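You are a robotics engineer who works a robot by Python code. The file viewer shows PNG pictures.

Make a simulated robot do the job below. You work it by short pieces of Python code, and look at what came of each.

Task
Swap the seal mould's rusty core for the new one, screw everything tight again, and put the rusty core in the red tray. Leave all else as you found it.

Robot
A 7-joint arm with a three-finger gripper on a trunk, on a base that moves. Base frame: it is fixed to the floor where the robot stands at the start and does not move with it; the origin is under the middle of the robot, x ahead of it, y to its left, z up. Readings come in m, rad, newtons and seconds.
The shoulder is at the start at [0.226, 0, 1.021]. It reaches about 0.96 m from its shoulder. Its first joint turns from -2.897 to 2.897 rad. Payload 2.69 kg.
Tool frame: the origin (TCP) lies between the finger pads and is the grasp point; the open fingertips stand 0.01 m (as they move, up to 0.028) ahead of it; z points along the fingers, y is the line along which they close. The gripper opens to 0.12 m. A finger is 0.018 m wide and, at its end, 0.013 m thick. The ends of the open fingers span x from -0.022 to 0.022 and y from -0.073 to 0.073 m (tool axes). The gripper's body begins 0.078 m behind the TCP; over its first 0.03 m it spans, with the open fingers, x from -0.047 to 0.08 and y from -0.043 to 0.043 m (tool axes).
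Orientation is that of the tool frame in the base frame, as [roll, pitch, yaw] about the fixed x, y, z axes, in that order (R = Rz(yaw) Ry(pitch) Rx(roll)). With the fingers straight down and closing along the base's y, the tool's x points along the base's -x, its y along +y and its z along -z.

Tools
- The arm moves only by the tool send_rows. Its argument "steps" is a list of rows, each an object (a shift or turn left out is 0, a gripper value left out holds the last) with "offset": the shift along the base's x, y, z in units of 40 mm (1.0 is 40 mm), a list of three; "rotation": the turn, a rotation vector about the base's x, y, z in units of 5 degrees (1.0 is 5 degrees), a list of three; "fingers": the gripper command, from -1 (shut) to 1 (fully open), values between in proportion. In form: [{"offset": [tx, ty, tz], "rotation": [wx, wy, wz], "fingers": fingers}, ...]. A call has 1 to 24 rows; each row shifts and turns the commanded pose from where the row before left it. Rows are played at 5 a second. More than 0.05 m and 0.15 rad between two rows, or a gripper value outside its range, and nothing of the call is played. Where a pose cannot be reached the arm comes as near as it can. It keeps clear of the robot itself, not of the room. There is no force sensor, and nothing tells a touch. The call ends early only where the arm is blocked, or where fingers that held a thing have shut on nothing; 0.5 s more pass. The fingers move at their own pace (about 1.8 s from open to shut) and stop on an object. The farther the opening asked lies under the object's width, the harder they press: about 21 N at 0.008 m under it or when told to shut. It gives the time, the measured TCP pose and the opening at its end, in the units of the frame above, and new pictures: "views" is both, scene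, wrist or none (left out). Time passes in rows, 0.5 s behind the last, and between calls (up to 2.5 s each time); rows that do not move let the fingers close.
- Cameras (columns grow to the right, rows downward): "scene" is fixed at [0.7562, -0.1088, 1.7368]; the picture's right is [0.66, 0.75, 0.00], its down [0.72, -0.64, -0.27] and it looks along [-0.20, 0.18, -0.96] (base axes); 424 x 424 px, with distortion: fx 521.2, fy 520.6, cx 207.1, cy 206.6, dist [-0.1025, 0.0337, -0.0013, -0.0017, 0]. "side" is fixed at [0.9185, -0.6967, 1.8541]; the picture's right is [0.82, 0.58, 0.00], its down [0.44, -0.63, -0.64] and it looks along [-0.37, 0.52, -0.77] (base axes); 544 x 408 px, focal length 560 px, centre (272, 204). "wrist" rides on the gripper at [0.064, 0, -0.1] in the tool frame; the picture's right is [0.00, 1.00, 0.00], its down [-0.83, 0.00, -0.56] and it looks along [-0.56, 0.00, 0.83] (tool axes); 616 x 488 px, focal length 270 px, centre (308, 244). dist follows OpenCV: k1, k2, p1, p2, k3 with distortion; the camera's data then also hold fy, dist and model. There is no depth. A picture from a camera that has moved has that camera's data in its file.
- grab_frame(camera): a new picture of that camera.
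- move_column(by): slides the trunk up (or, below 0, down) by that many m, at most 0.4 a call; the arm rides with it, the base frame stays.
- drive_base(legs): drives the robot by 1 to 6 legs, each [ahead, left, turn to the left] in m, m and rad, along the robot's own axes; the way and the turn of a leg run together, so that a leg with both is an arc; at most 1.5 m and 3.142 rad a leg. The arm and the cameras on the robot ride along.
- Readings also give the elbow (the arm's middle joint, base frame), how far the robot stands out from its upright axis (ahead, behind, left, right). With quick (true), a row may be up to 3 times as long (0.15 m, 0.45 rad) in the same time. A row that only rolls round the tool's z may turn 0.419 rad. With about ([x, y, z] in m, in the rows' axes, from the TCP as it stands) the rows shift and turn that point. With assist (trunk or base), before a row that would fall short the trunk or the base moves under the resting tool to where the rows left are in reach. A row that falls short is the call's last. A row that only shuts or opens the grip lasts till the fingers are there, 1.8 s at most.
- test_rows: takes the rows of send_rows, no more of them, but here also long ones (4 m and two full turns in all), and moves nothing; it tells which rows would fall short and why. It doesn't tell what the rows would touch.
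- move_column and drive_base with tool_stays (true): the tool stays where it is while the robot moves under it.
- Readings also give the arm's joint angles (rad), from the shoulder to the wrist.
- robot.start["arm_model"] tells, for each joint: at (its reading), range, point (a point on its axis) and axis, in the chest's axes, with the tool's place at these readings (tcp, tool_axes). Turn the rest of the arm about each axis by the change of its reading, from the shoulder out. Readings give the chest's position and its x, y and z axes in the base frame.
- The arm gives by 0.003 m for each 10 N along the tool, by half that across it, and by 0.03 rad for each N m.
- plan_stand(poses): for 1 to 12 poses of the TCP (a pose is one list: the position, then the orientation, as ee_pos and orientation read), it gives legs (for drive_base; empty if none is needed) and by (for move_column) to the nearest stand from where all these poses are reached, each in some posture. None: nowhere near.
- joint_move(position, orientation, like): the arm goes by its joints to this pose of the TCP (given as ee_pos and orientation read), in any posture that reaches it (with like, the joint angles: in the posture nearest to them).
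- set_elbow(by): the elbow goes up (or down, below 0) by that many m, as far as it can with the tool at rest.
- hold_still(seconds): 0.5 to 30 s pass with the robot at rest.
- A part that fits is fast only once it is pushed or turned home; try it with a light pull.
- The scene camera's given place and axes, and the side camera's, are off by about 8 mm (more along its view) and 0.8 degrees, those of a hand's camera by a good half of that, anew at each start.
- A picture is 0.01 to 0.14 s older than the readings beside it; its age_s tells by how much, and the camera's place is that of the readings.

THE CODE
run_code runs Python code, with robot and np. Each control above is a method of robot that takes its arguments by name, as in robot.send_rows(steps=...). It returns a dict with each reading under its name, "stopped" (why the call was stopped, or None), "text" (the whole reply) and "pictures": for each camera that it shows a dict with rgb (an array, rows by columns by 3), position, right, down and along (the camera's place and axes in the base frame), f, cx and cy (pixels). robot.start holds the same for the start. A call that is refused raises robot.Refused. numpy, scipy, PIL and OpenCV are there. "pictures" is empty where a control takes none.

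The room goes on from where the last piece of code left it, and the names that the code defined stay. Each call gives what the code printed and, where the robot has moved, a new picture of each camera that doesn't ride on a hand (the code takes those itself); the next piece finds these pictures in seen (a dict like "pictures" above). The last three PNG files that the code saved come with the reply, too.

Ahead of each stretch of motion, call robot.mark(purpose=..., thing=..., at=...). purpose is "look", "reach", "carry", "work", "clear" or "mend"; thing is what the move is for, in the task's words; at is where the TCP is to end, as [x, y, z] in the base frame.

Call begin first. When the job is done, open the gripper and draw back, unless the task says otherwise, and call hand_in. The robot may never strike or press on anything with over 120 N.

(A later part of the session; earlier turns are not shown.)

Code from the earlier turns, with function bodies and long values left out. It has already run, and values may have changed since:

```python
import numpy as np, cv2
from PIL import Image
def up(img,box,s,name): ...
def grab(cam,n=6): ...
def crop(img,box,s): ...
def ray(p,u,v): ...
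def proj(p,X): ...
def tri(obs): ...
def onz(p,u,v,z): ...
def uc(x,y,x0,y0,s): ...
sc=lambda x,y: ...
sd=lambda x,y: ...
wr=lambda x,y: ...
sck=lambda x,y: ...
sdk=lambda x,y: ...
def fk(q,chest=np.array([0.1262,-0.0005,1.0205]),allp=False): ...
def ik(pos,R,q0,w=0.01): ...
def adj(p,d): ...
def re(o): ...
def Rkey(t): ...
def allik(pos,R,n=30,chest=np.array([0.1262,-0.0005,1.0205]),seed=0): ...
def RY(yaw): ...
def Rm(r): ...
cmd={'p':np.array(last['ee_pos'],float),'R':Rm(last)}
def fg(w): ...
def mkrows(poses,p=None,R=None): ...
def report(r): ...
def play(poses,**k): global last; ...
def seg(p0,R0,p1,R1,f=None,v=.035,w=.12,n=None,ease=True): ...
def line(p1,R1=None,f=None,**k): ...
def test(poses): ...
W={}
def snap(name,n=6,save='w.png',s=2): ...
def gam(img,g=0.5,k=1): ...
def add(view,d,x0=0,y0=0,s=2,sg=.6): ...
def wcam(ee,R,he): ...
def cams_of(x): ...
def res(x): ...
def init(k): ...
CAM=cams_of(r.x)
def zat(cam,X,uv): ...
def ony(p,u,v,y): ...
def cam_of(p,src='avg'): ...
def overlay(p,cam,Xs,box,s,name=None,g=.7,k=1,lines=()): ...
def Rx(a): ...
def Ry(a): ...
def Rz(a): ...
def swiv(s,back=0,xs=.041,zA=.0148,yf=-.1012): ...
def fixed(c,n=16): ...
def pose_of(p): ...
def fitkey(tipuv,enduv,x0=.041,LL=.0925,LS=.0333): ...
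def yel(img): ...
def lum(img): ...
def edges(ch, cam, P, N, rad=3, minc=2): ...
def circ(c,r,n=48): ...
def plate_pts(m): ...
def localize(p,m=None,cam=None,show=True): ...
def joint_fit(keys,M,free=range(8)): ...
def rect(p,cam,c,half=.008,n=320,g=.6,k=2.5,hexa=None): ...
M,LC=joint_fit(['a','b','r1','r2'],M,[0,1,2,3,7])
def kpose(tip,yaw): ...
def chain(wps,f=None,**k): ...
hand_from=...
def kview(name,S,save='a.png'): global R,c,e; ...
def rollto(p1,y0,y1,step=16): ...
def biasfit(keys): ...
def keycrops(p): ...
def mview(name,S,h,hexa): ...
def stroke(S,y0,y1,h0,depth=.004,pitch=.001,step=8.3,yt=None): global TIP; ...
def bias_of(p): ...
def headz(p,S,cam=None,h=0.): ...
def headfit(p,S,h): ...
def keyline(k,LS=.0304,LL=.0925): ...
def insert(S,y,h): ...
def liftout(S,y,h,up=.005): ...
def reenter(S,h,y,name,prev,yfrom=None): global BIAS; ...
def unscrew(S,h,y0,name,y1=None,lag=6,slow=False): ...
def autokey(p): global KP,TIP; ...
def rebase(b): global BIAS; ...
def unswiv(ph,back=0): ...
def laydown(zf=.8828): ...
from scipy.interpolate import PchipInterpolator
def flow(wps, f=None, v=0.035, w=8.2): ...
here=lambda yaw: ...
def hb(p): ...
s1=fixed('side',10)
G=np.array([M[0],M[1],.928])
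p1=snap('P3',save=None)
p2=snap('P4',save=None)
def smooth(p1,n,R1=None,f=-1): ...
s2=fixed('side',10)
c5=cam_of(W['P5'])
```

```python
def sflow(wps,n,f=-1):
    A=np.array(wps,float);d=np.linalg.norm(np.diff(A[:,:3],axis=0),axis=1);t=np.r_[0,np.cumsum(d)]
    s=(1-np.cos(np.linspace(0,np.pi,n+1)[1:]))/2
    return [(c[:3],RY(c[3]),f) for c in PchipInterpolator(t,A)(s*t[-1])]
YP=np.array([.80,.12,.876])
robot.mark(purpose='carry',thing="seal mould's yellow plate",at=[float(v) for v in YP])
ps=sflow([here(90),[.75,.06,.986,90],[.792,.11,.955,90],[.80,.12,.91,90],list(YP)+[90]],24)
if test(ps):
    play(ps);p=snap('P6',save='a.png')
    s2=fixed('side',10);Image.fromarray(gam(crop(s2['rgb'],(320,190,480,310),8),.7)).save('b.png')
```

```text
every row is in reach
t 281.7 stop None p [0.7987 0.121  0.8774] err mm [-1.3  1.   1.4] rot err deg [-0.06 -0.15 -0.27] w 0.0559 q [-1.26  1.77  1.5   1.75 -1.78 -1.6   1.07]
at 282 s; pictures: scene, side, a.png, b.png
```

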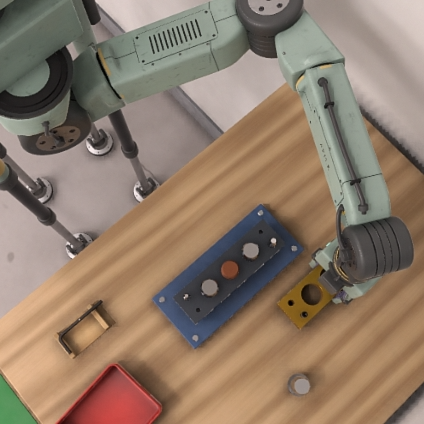

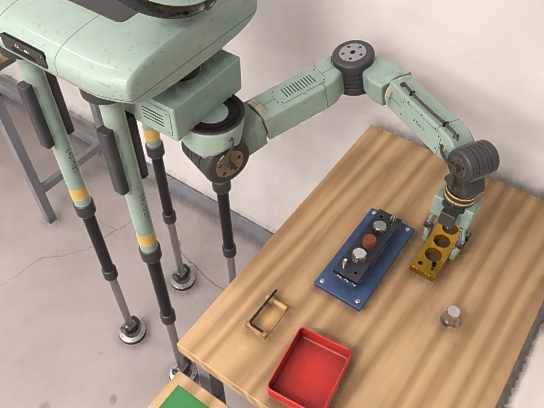

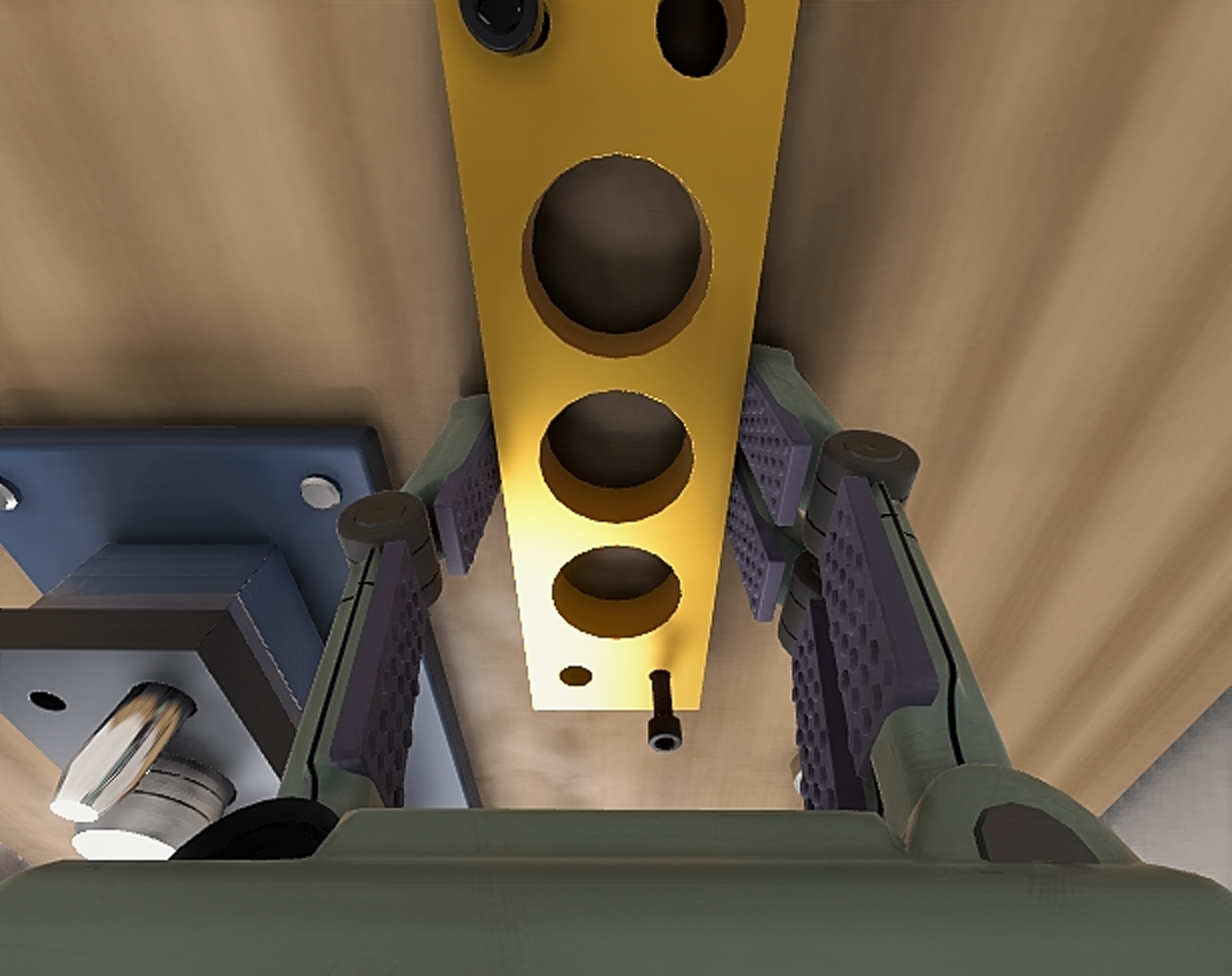

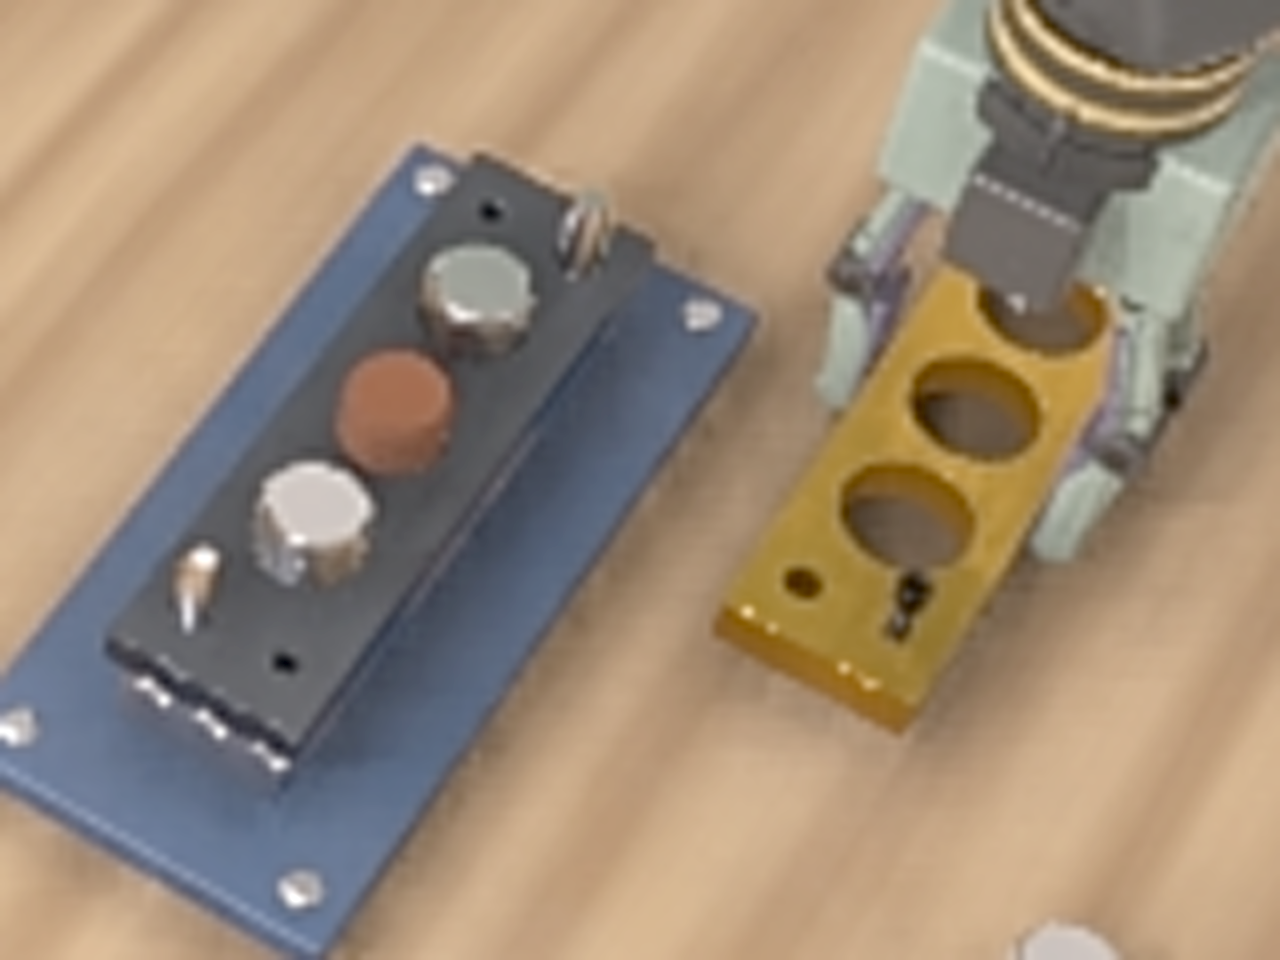

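```python
G2=np.array([M[0],M[1],.9158])
robot.mark(purpose='clear',thing="seal mould's yellow plate",at=[.8,.12,.93])
play([(YP-[0,0,.0007],RY(90),-1),(YP-[0,0,.0007],RY(90),fg(.074))]);p=snap('P7',save=None)
robot.mark(purpose='reach',thing="seal mould's dark plate",at=[float(v) for v in G2])
ps=flow([here(90),[.80,.12,.925,90],[.765,.085,.966,90],[.70,.012,.97,90],[G2[0],G2[1],.955,90]],f=fg(.074),v=.028)
if test(ps):
    play(ps);p=snap('D0',save=None)
    Md=M.copy();Md[2]-=.016;Md[7]=.015
    overlay(p,cam_of(p),plate_pts(Md)[0],(130,0,490,400),3,'a.png',g=.8)
```

```text
t 282.6 stop None p [0.7997 0.1205 0.8758] err mm [-0.3  0.5  0.5] rot err deg [ 0.06 -0.15 -0.27] w 0.0741 q [-1.26  1.77  1.51  1.75 -1.78 -1.6   1.07]
every row is in reach
t 285.3 stop None p [ 0.6815 -0.0014  0.9543] err mm [-0.6  1.1 -0.7] rot err deg [ 0.06 -0.15 -0.27] w 0.0737 q [-1.35  1.93  1.25  2.17 -2.04 -1.61  0.68]
at 285 s; pictures: scene, side, a.png
```

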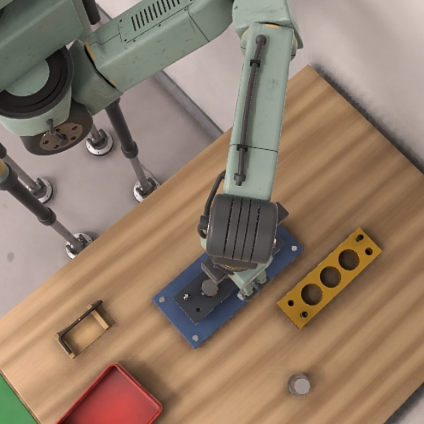

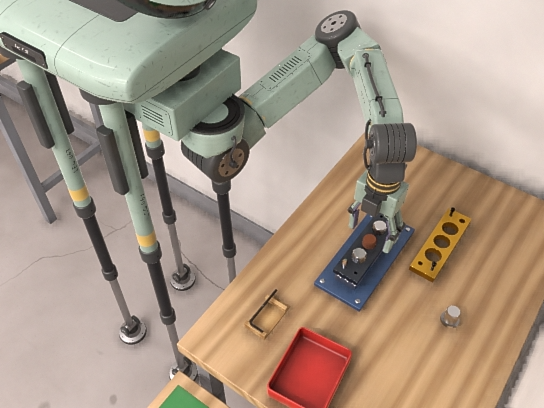

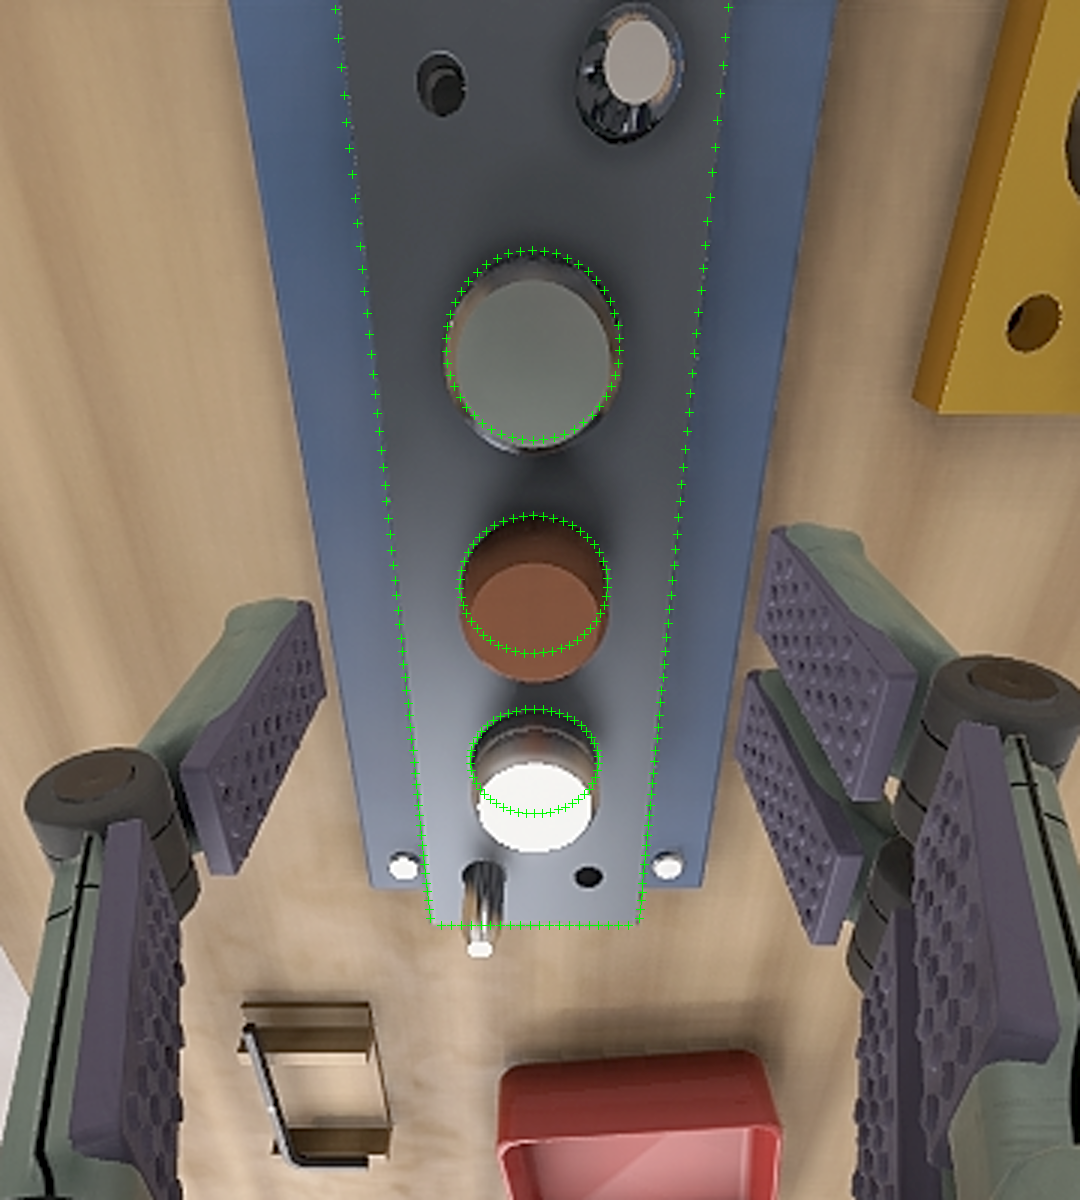

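```python
G2=np.array([M[0],M[1]-.0004,.9158])
play(line(G2,v=.018,f=fg(.074))+[(G2,RY(90),-1)])
p1=snap('D1',save=None);s1=fixed('side',10)
robot.mark(purpose='carry',thing="seal mould's dark plate",at=[.80,-.095,.876])
play([(G2+[0,0,z],RY(90),-1) for z in(.001,.003,.006,.009,.011)])
p2=snap('D2',save=None);s2=fixed('side',10)
Image.fromarray(np.hstack([gam(crop(q['rgb'],(130,0,490,400),2),.8) for q in(p1,p2)])).save('a.png')
Image.fromarray(np.hstack([gam(crop(q['rgb'],(320,215,410,305),8),.7) for q in(s1,s2)])).save('b.png')
```

```text
t 287.6 stop None p [ 0.6818 -0.0031  0.9157] err mm [-0.3 -0.2 -0.1] rot err deg [-0.   -0.09 -0.33] w 0.0561 q [-1.34  1.89  1.33  2.22 -1.96 -1.56  0.66]
t 289.0 stop None p [ 0.6816 -0.0032  0.9236] err mm [-0.5 -0.3 -3.2] rot err deg [-0.06 -0.09 -0.27] w 0.0561 q [-1.34  1.9   1.31  2.21 -1.98 -1.57  0.66]
at 289 s; pictures: scene, side, a.png, b.png
```

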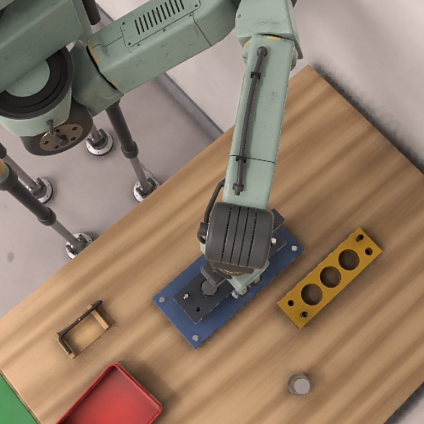

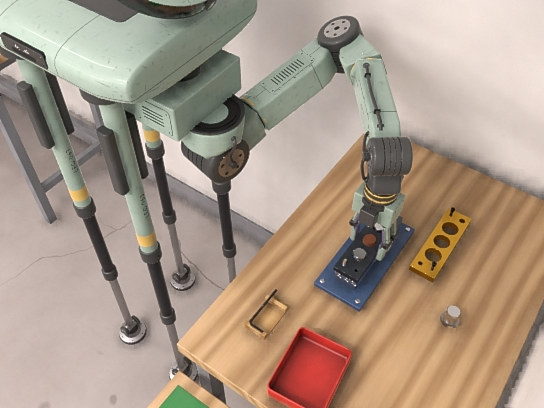

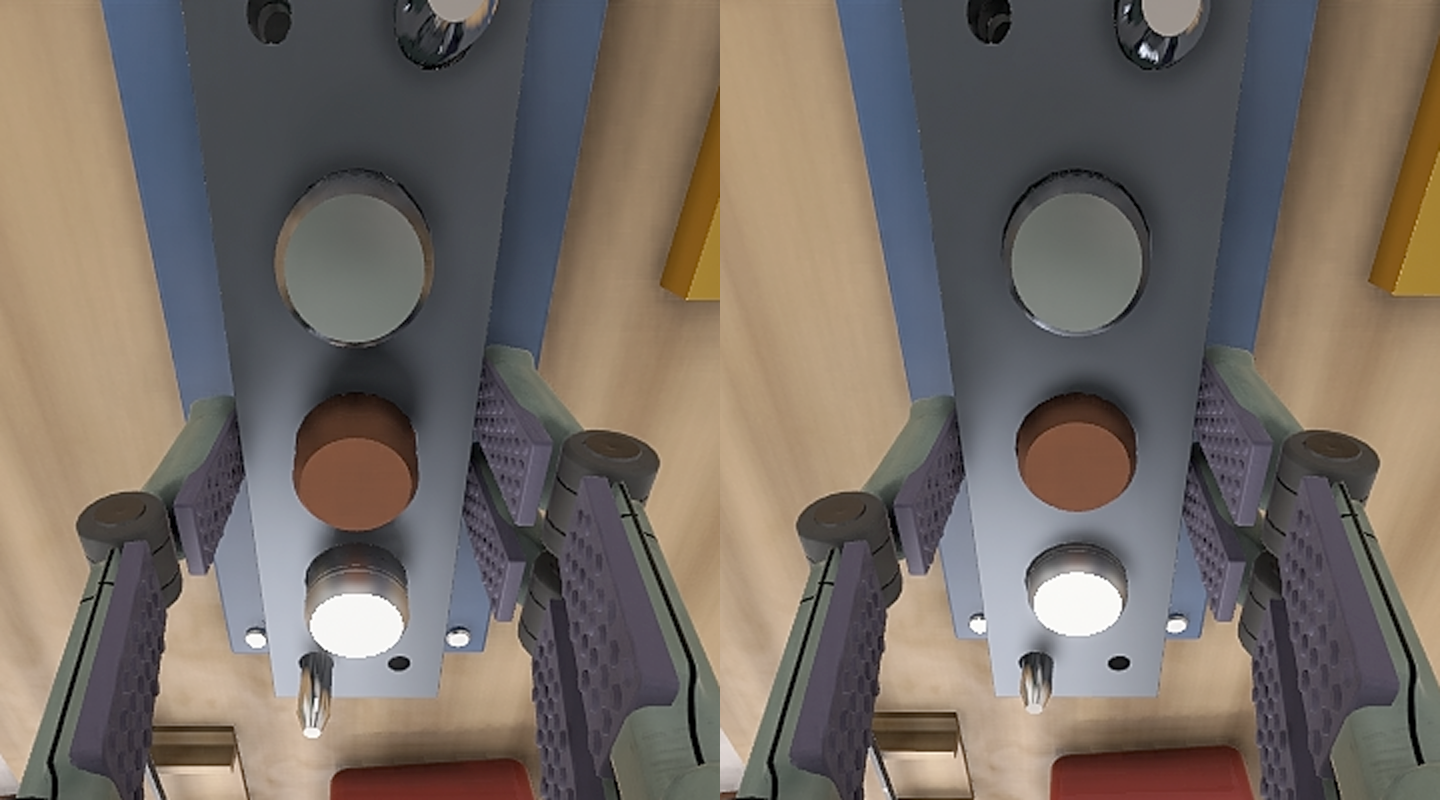

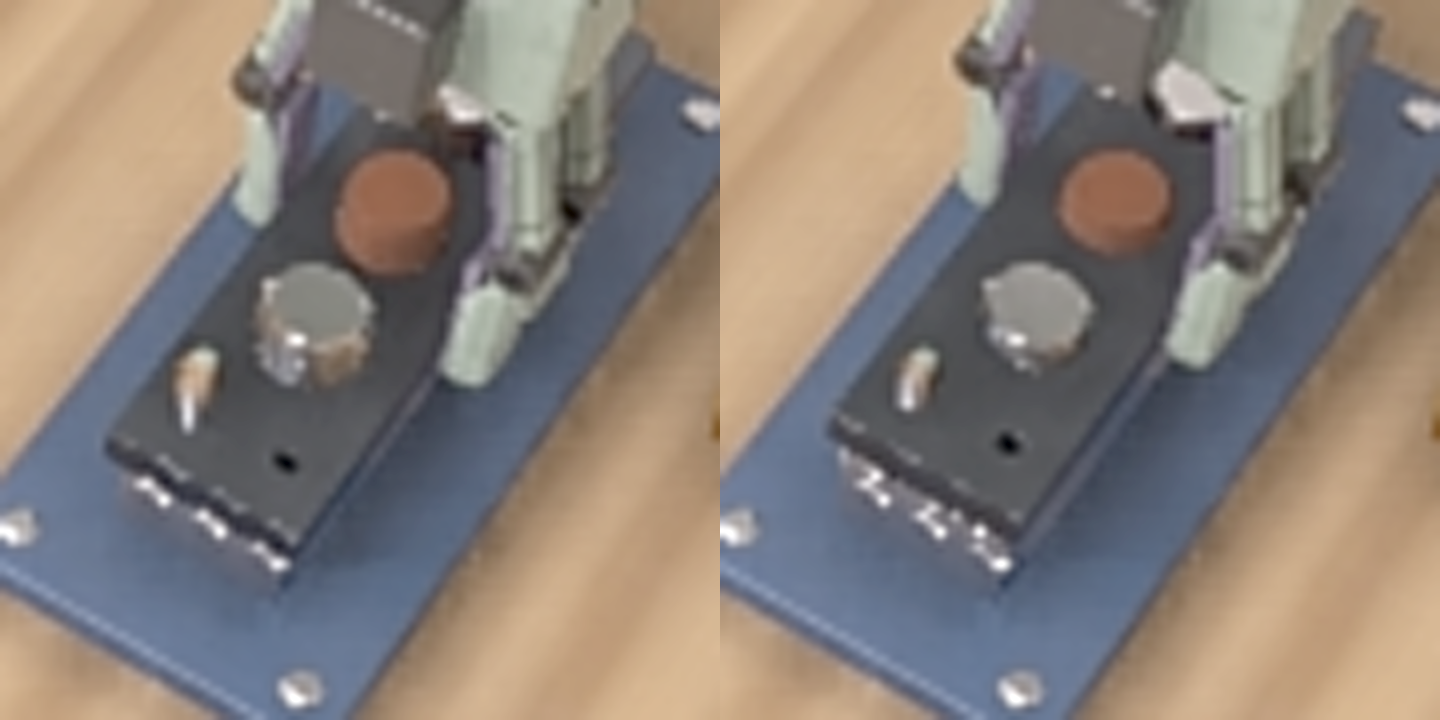

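```python
play(smooth(G2+[0,0,.047],12))
p=snap('D3',save='a.png',s=1.5);s2=fixed('side',10)
Image.fromarray(gam(crop(s2['rgb'],(320,205,420,305),8),.7)).save('b.png')
```

```text
t 291.5 stop None p [ 0.6825 -0.002   0.9617] err mm [ 0.4  0.9 -1.1] rot err deg [-0.   -0.03 -0.33] w 0.0561 q [-1.35  1.93  1.23  2.16 -2.05 -1.63  0.69]
at 292 s; pictures: scene, side, a.png, b.png
```

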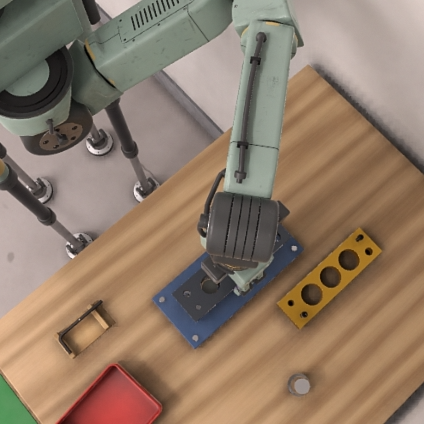

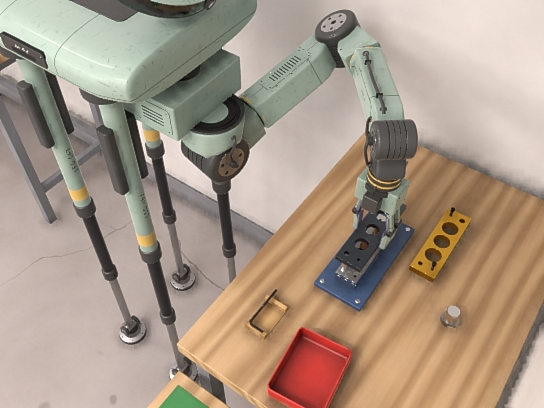

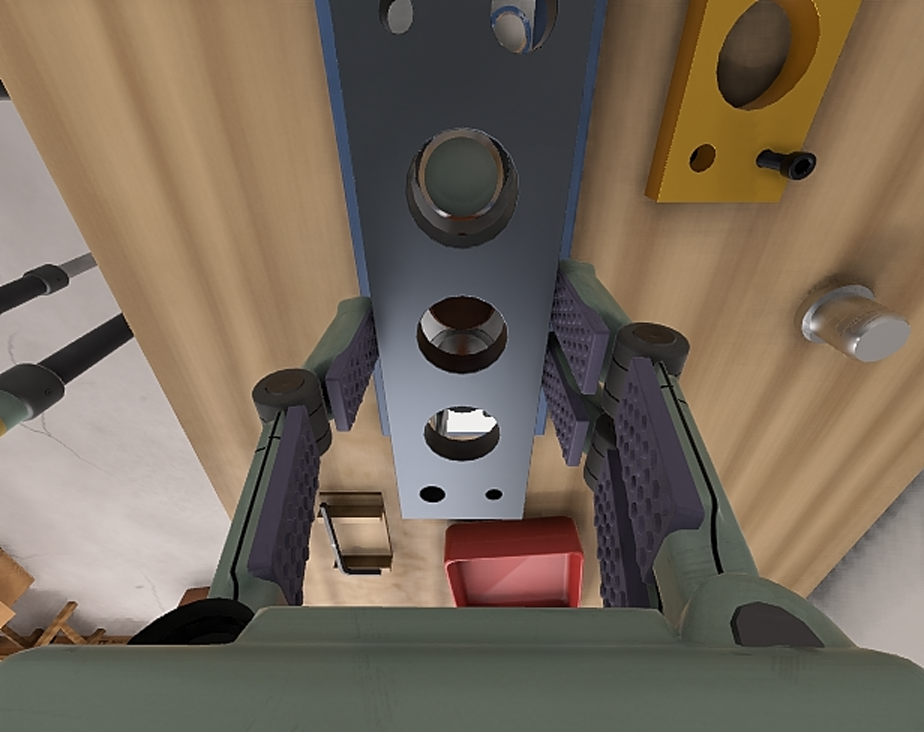

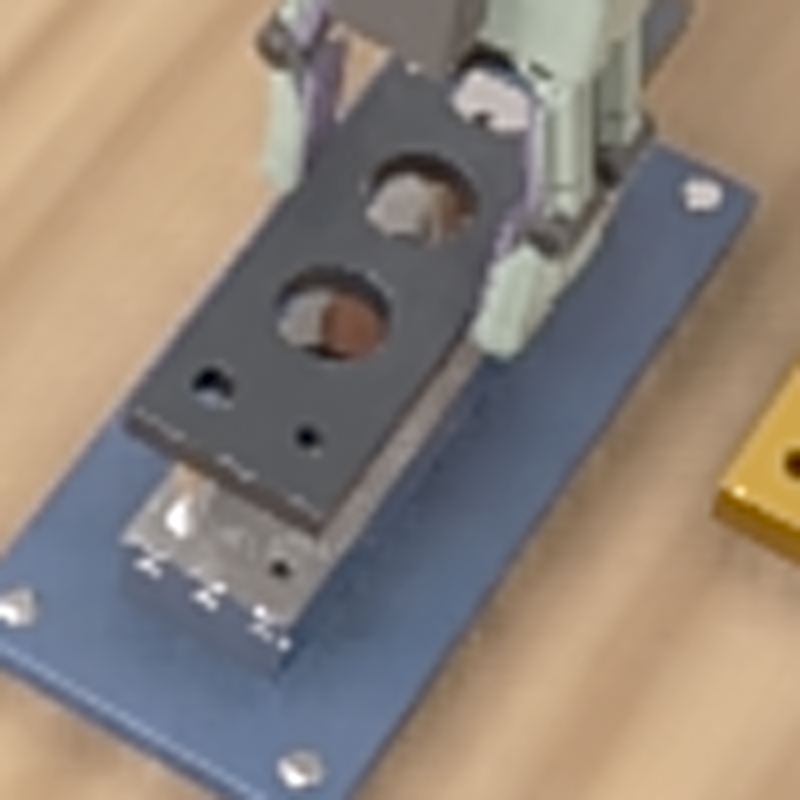

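```python
DP=np.array([.80,-.093,.876])
ps=sflow([here(90),[.75,-.055,.965,90],[.793,-.088,.945,90],[.80,-.093,.91,90],list(DP)+[90]],22)+[(DP-[0,0,.0007],RY(90),-1)]
if test(ps):
    play(ps);snap('D4',save=None)
    robot.mark(purpose='clear',thing="seal mould's dark plate",at=[.8,-.093,.93])
    play([(cmd['p'].copy(),RY(90),fg(.072))]);snap('D5',save=None)
    robot.mark(purpose='reach',thing="rusty core",at=[float(M[0]),float(M[1]),.925])
    ps=flow([here(90),[.80,-.093,.925,90],[.765,-.07,.966,90],[.70,-.015,.97,90],[M[0],M[1],.958,90]],f=fg(.05),v=.028)
    ps=[(a,b,fg(.072) if a[2]<.92 else c_) for a,b,c_ in ps]
    play(ps);p=snap('C0',save=None)
    overlay(p,cam_of(p),[M[:3]+[0,k*.044,0] for k in(-1,0,1)],(130,0,490,400),3,'a.png',g=.8)
    s2=fixed('side',10);Image.fromarray(gam(crop(s2['rgb'],(310,195,480,345),6),.7)).save('b.png')
```

```text
every row is in reach
t 296.2 stop None p [ 0.8004 -0.0912  0.877 ] err mm [0.4 1.8 1.7] rot err deg [-0.11  0.03 -0.33] w 0.0561 q [-0.89  1.83  1.52  1.87 -1.83 -1.54  0.6 ]
t 297.0 stop None p [ 0.8009 -0.0926  0.8751] err mm [ 0.9  0.4 -0.2] rot err deg [-0.11  0.03 -0.33] w 0.0713 q [-0.89  1.83  1.52  1.87 -1.83 -1.54  0.6 ]
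t 299.4 stop None p [ 0.6822 -0.0012  0.958 ] err mm [0.1 1.3 0. ] rot err deg [-0.12 -0.15 -0.33] w 0.0497 q [-1.33  1.87  1.22  2.17 -2.02 -1.68  0.66]
at 299 s; pictures: scene, side, a.png, b.png
```

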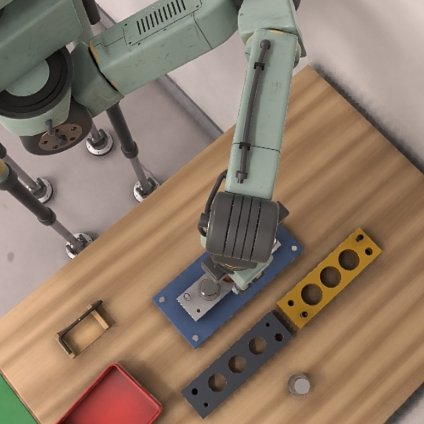

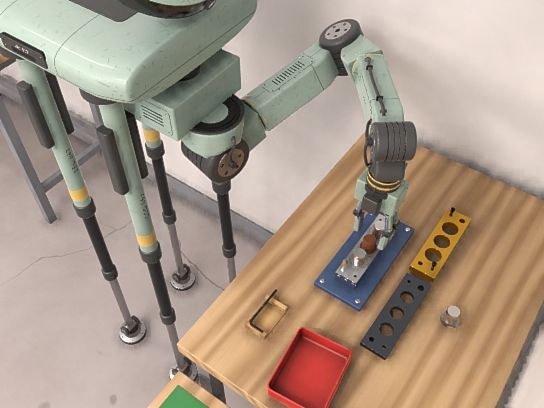

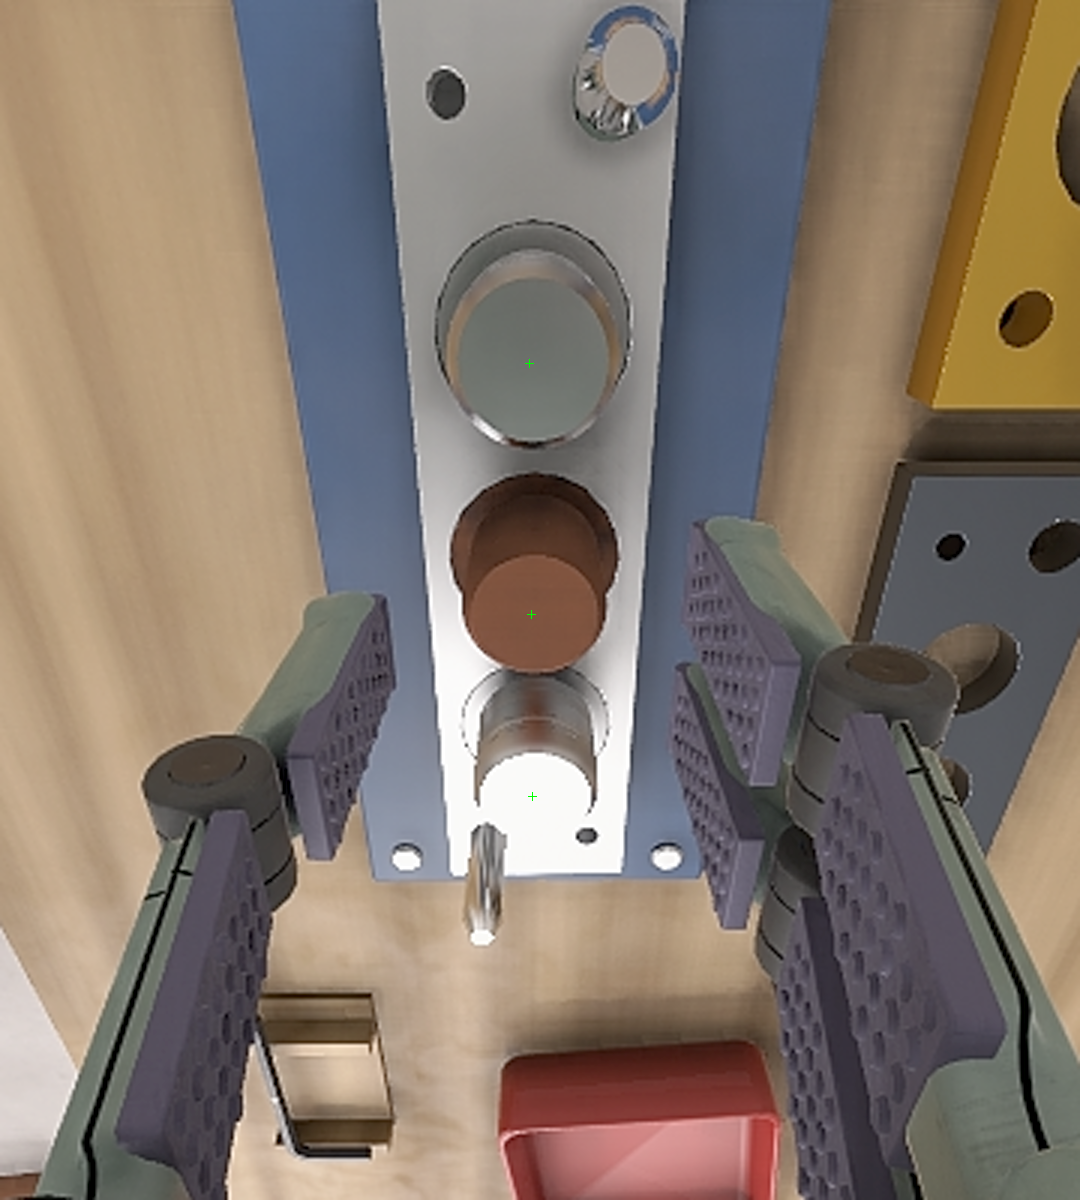

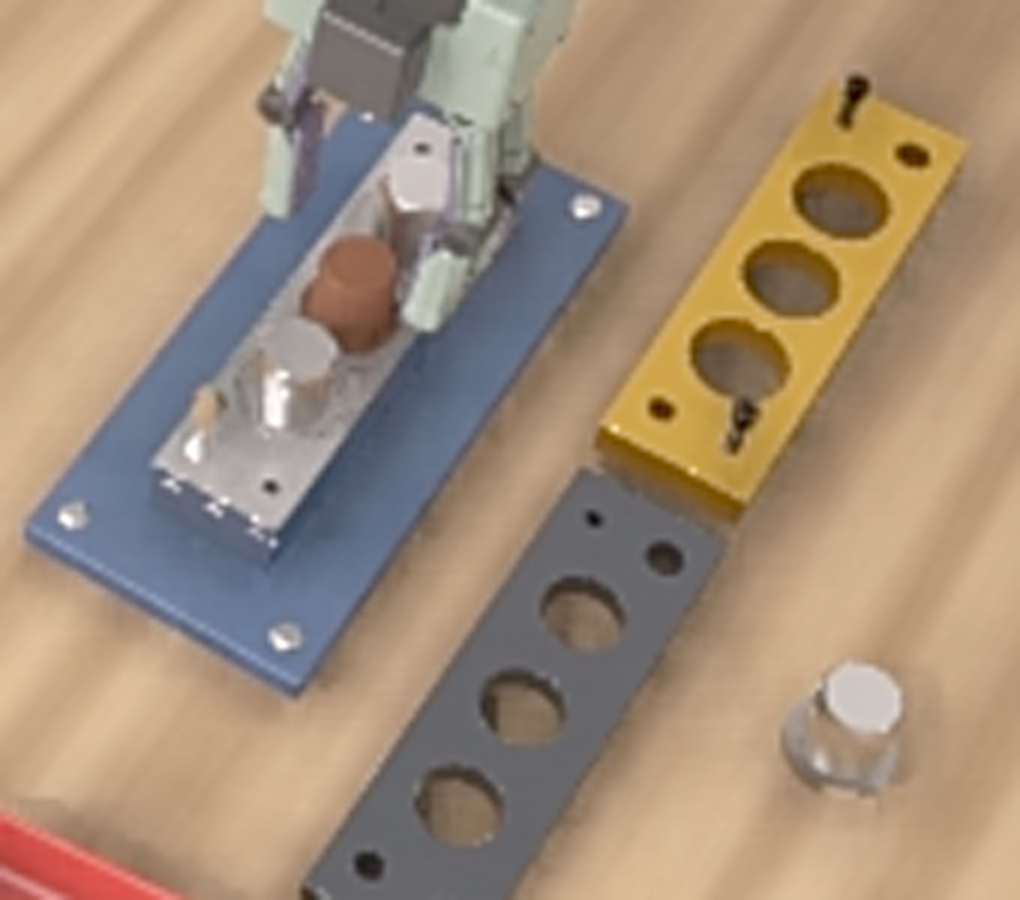

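```python
G3=np.array([M[0]+.0002,M[1]-.0006,.922])
play(line(G3,v=.018,f=fg(.046))+[(G3,RY(90),-1)]);p1=snap('C1',save=None)
robot.mark(purpose='carry',thing="rusty core",at=[.727,-.297,.892])
play(smooth(G3+[0,0,.052],8));p2=snap('C2',save=None)
Image.fromarray(np.hstack([gam(crop(q['rgb'],(190,50,430,330),3),.8) for q in(p1,p2)])).save('a.png')
s2=fixed('side',10);Image.fromarray(gam(crop(s2['rgb'],(320,205,420,305),8),.7)).save('b.png')
```

```text
t 301.5 stop None p [ 0.683  -0.0023  0.9227] err mm [0.7 0.8 0.7] rot err deg [-0.11 -0.03 -0.45] w 0.0269 q [-1.32  1.83  1.29  2.21 -1.94 -1.63  0.64]
t 303.4 stop None p [ 0.6815 -0.003   0.9741] err mm [-0.8  0.1  0.1] rot err deg [-0.11 -0.03 -0.33] w 0.0269 q [-1.32  1.88  1.18  2.14 -2.05 -1.7   0.66]
at 303 s; pictures: scene, side, a.png, b.png
```

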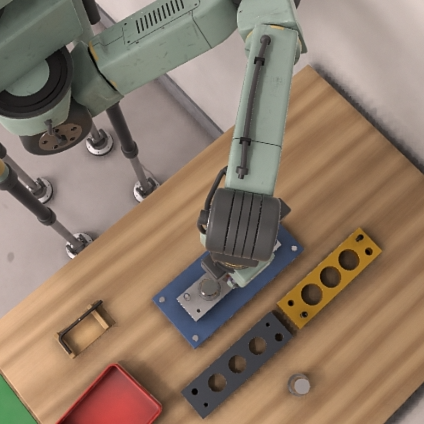

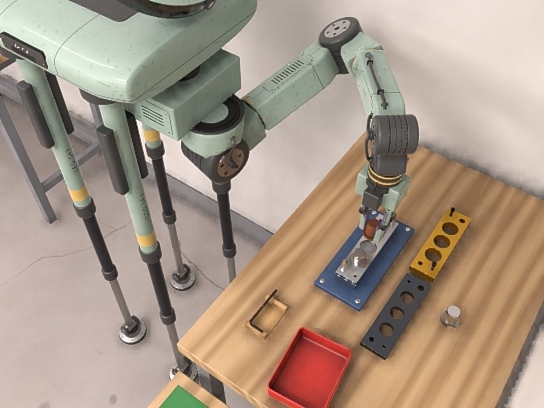

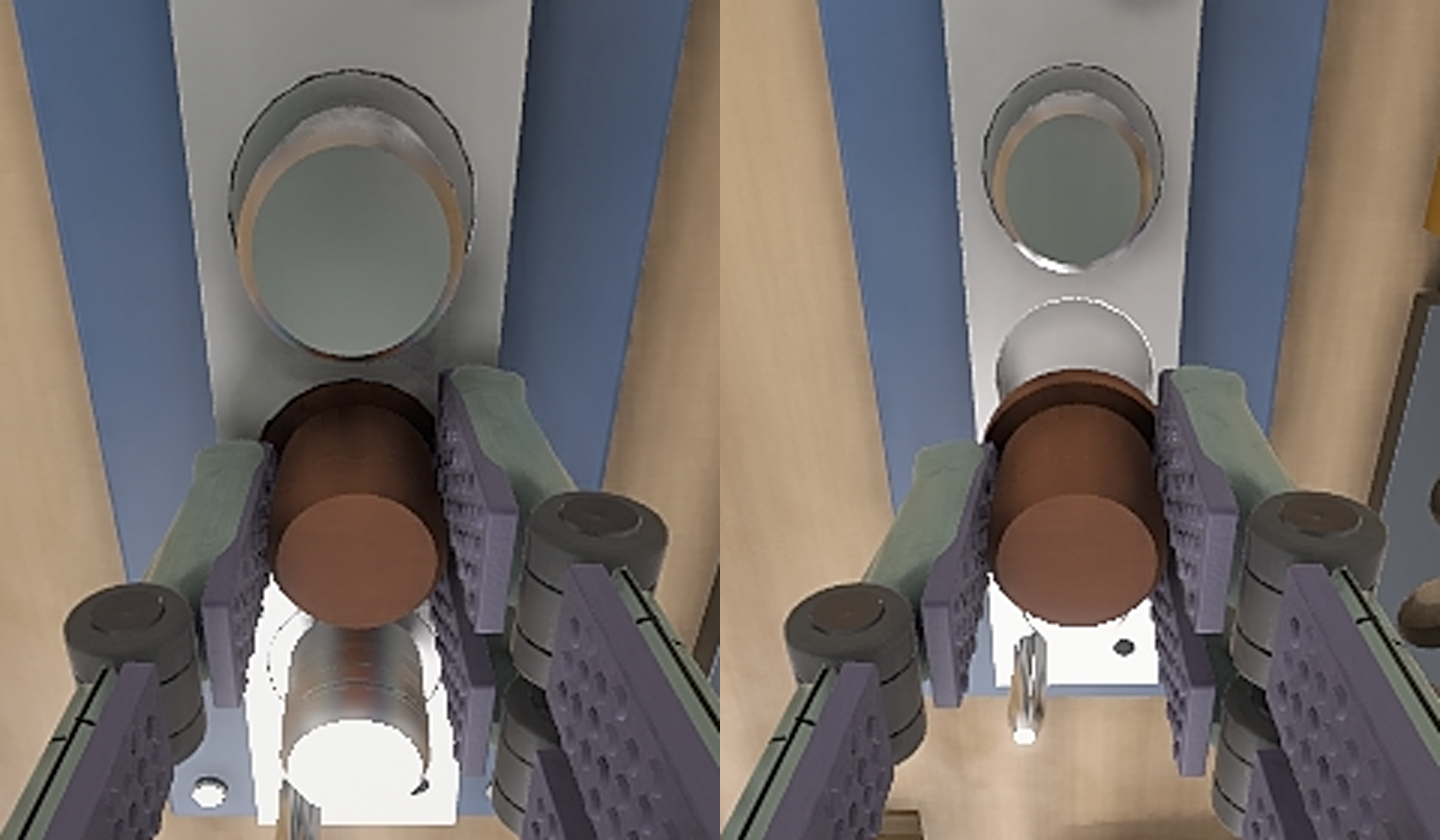

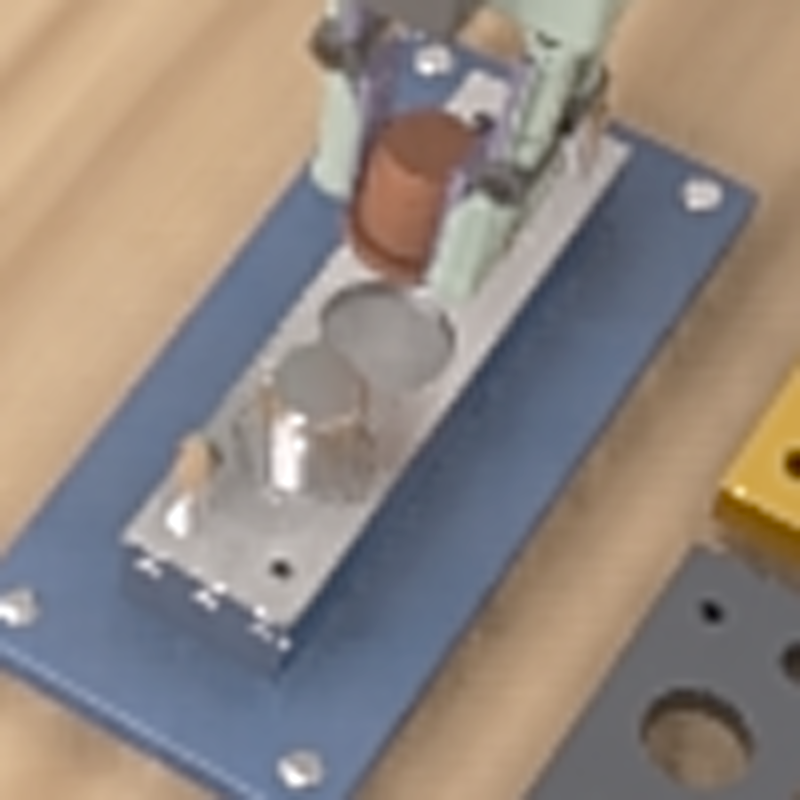

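```python
TP=np.array([.726,-.29,.8915])
ps=flow([here(90),[.705,-.13,.976,90],[.722,-.26,.955,90],[.726,-.29,.92,90]],f=-1,v=.03)
ps+=seg(ps[-1][0],RY(90),TP,RY(90),-1,v=.008)
if test(ps):
    play(ps);snap('T0',save='a.png',s=1.5)
```

```text
every row is in reach
t 307.1 stop None p [ 0.7247 -0.2887  0.8935] err mm [-1.3  1.3  2. ] rot err deg [-0.12 -0.15 -0.33] w 0.0269 q [-0.47  1.86  1.49  1.91 -1.87 -1.54  0.13]
at 307 s; pictures: scene, side, a.png
```

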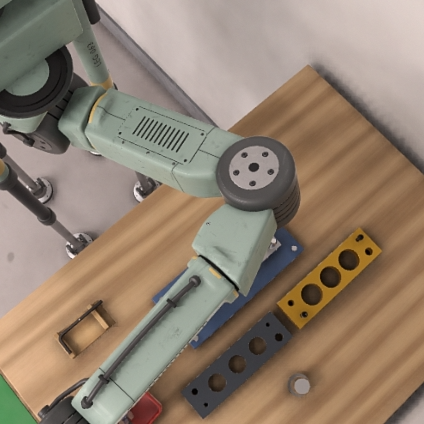

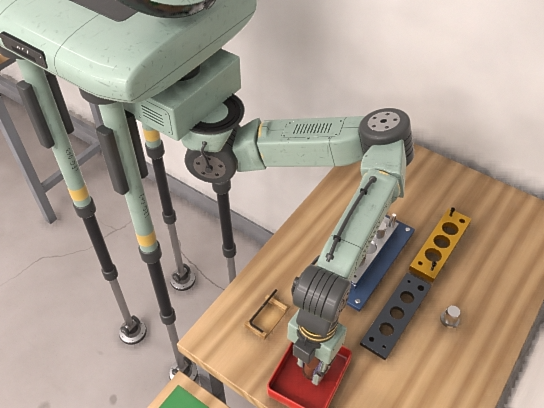

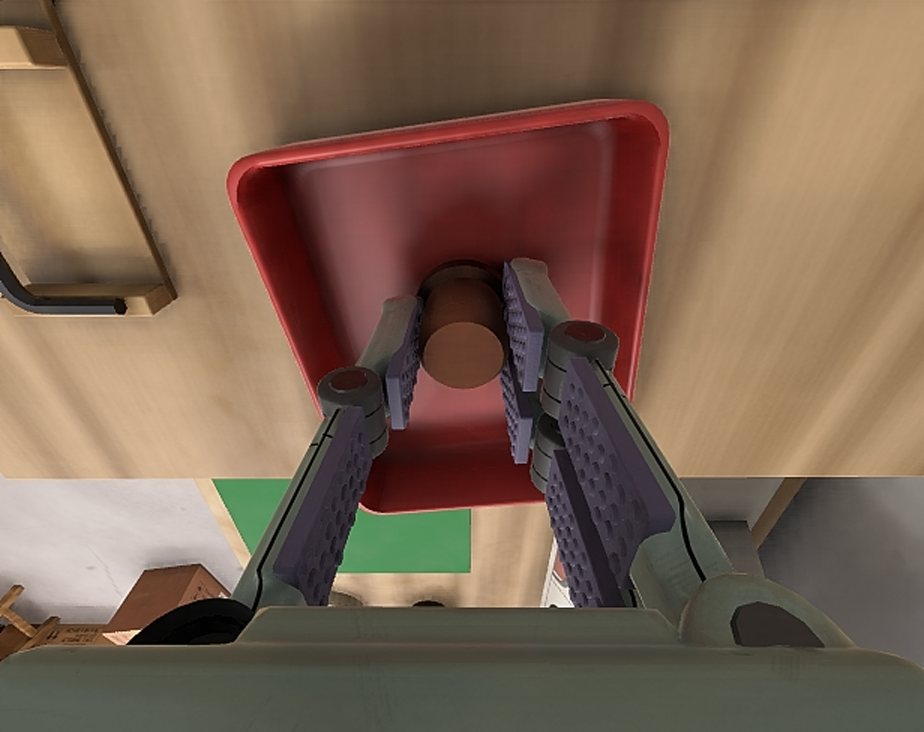

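```python
robot.mark(purpose='clear',thing="rusty core",at=[.726,-.29,.935])
play([(TP,RY(90),fg(.048))])
NP=np.array([.8926,-.0398,.889])
robot.mark(purpose='reach',thing="new core",at=[float(v) for v in NP])
ps=flow([here(90),[.726,-.29,.925,90],[.77,-.225,.95,90],[.87,-.075,.945,90],[NP[0],NP[1],.925,90]],f=fg(.048),v=.033)
if test(ps):
    play(ps);p=snap('N0',save=None)
    overlay(p,cam_of(p),circ([.8926,-.0393,.8846],.0125,16)[0],(220,100,400,280),6,'a.png',g=.8)
```

```text
t 307.9 stop None p [ 0.7261 -0.2893  0.8898] err mm [ 0.1  0.7 -1.7] rot err deg [-0.12 -0.15 -0.33] w 0.0474 q [-0.47  1.86  1.5   1.92 -1.86 -1.54  0.13]
every row is in reach
t 310.8 stop None p [ 0.8927 -0.0388  0.9245] err mm [ 0.1  1.  -0.5] rot err deg [-0.17 -0.03 -0.39] w 0.0474 q [-0.79  1.8   1.47  1.46 -1.79 -1.69  0.88]
at 311 s; pictures: scene, side, a.png
```

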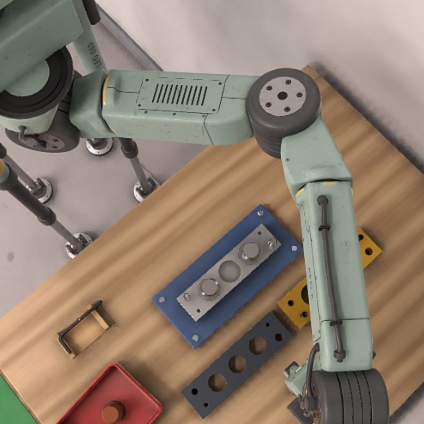

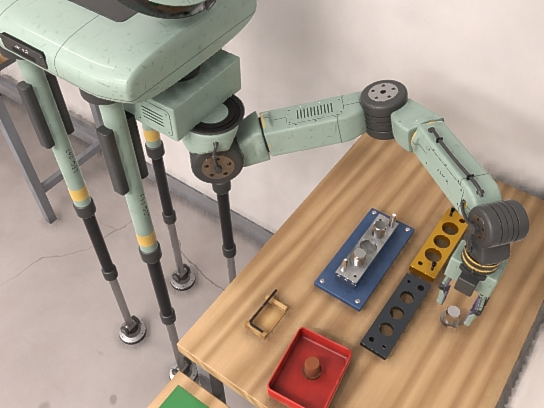

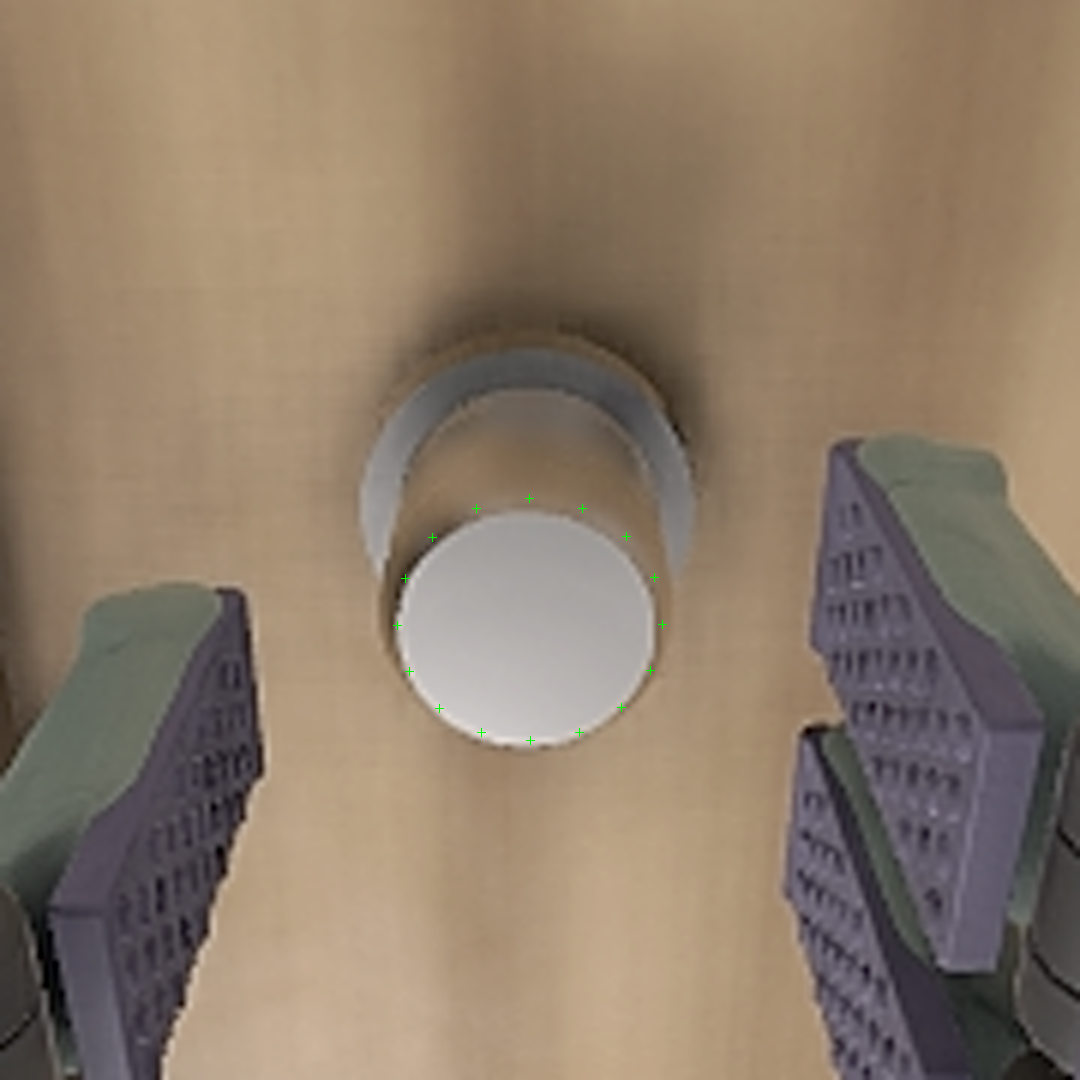

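```python
NP=np.array([.8924,-.0410,.889])
play(line(NP,v=.018,f=fg(.046))+[(NP,RY(90),-1)]);p1=snap('N1',save=None)
robot.mark(purpose='carry',thing="new core",at=[float(v) for v in G3])
ps=flow([here(90),[.888,-.04,.925,90],[.82,-.025,.965,90],[.72,-.006,.968,90],[G3[0],G3[1],.95,90]],f=-1,v=.028)
ps+=seg(ps[-1][0],RY(90),G3+[0,0,.010],RY(90),-1,v=.008)
play(ps);p2=snap('N2',n=10,save=None)
Image.fromarray(np.hstack([gam(crop(q['rgb'],(235,60,385,330),3),.8) for q in(W['C1'],p1,p2)])).save('a.png')
```

```text
t 312.9 stop None p [ 0.8926 -0.0391  0.8887] err mm [ 0.2  1.9 -0.3] rot err deg [-0.17 -0.03 -0.39] w 0.0273 q [-0.8   1.76  1.51  1.5  -1.75 -1.64  0.87]
t 316.2 stop None p [ 0.6824 -0.0019  0.9301] err mm [ 0.1  1.2 -1.9] rot err deg [-0.17 -0.03 -0.27] w 0.0273 q [-1.31  1.79  1.25  2.2  -1.94 -1.69  0.63]
at 316 s; pictures: scene, side, a.png
```

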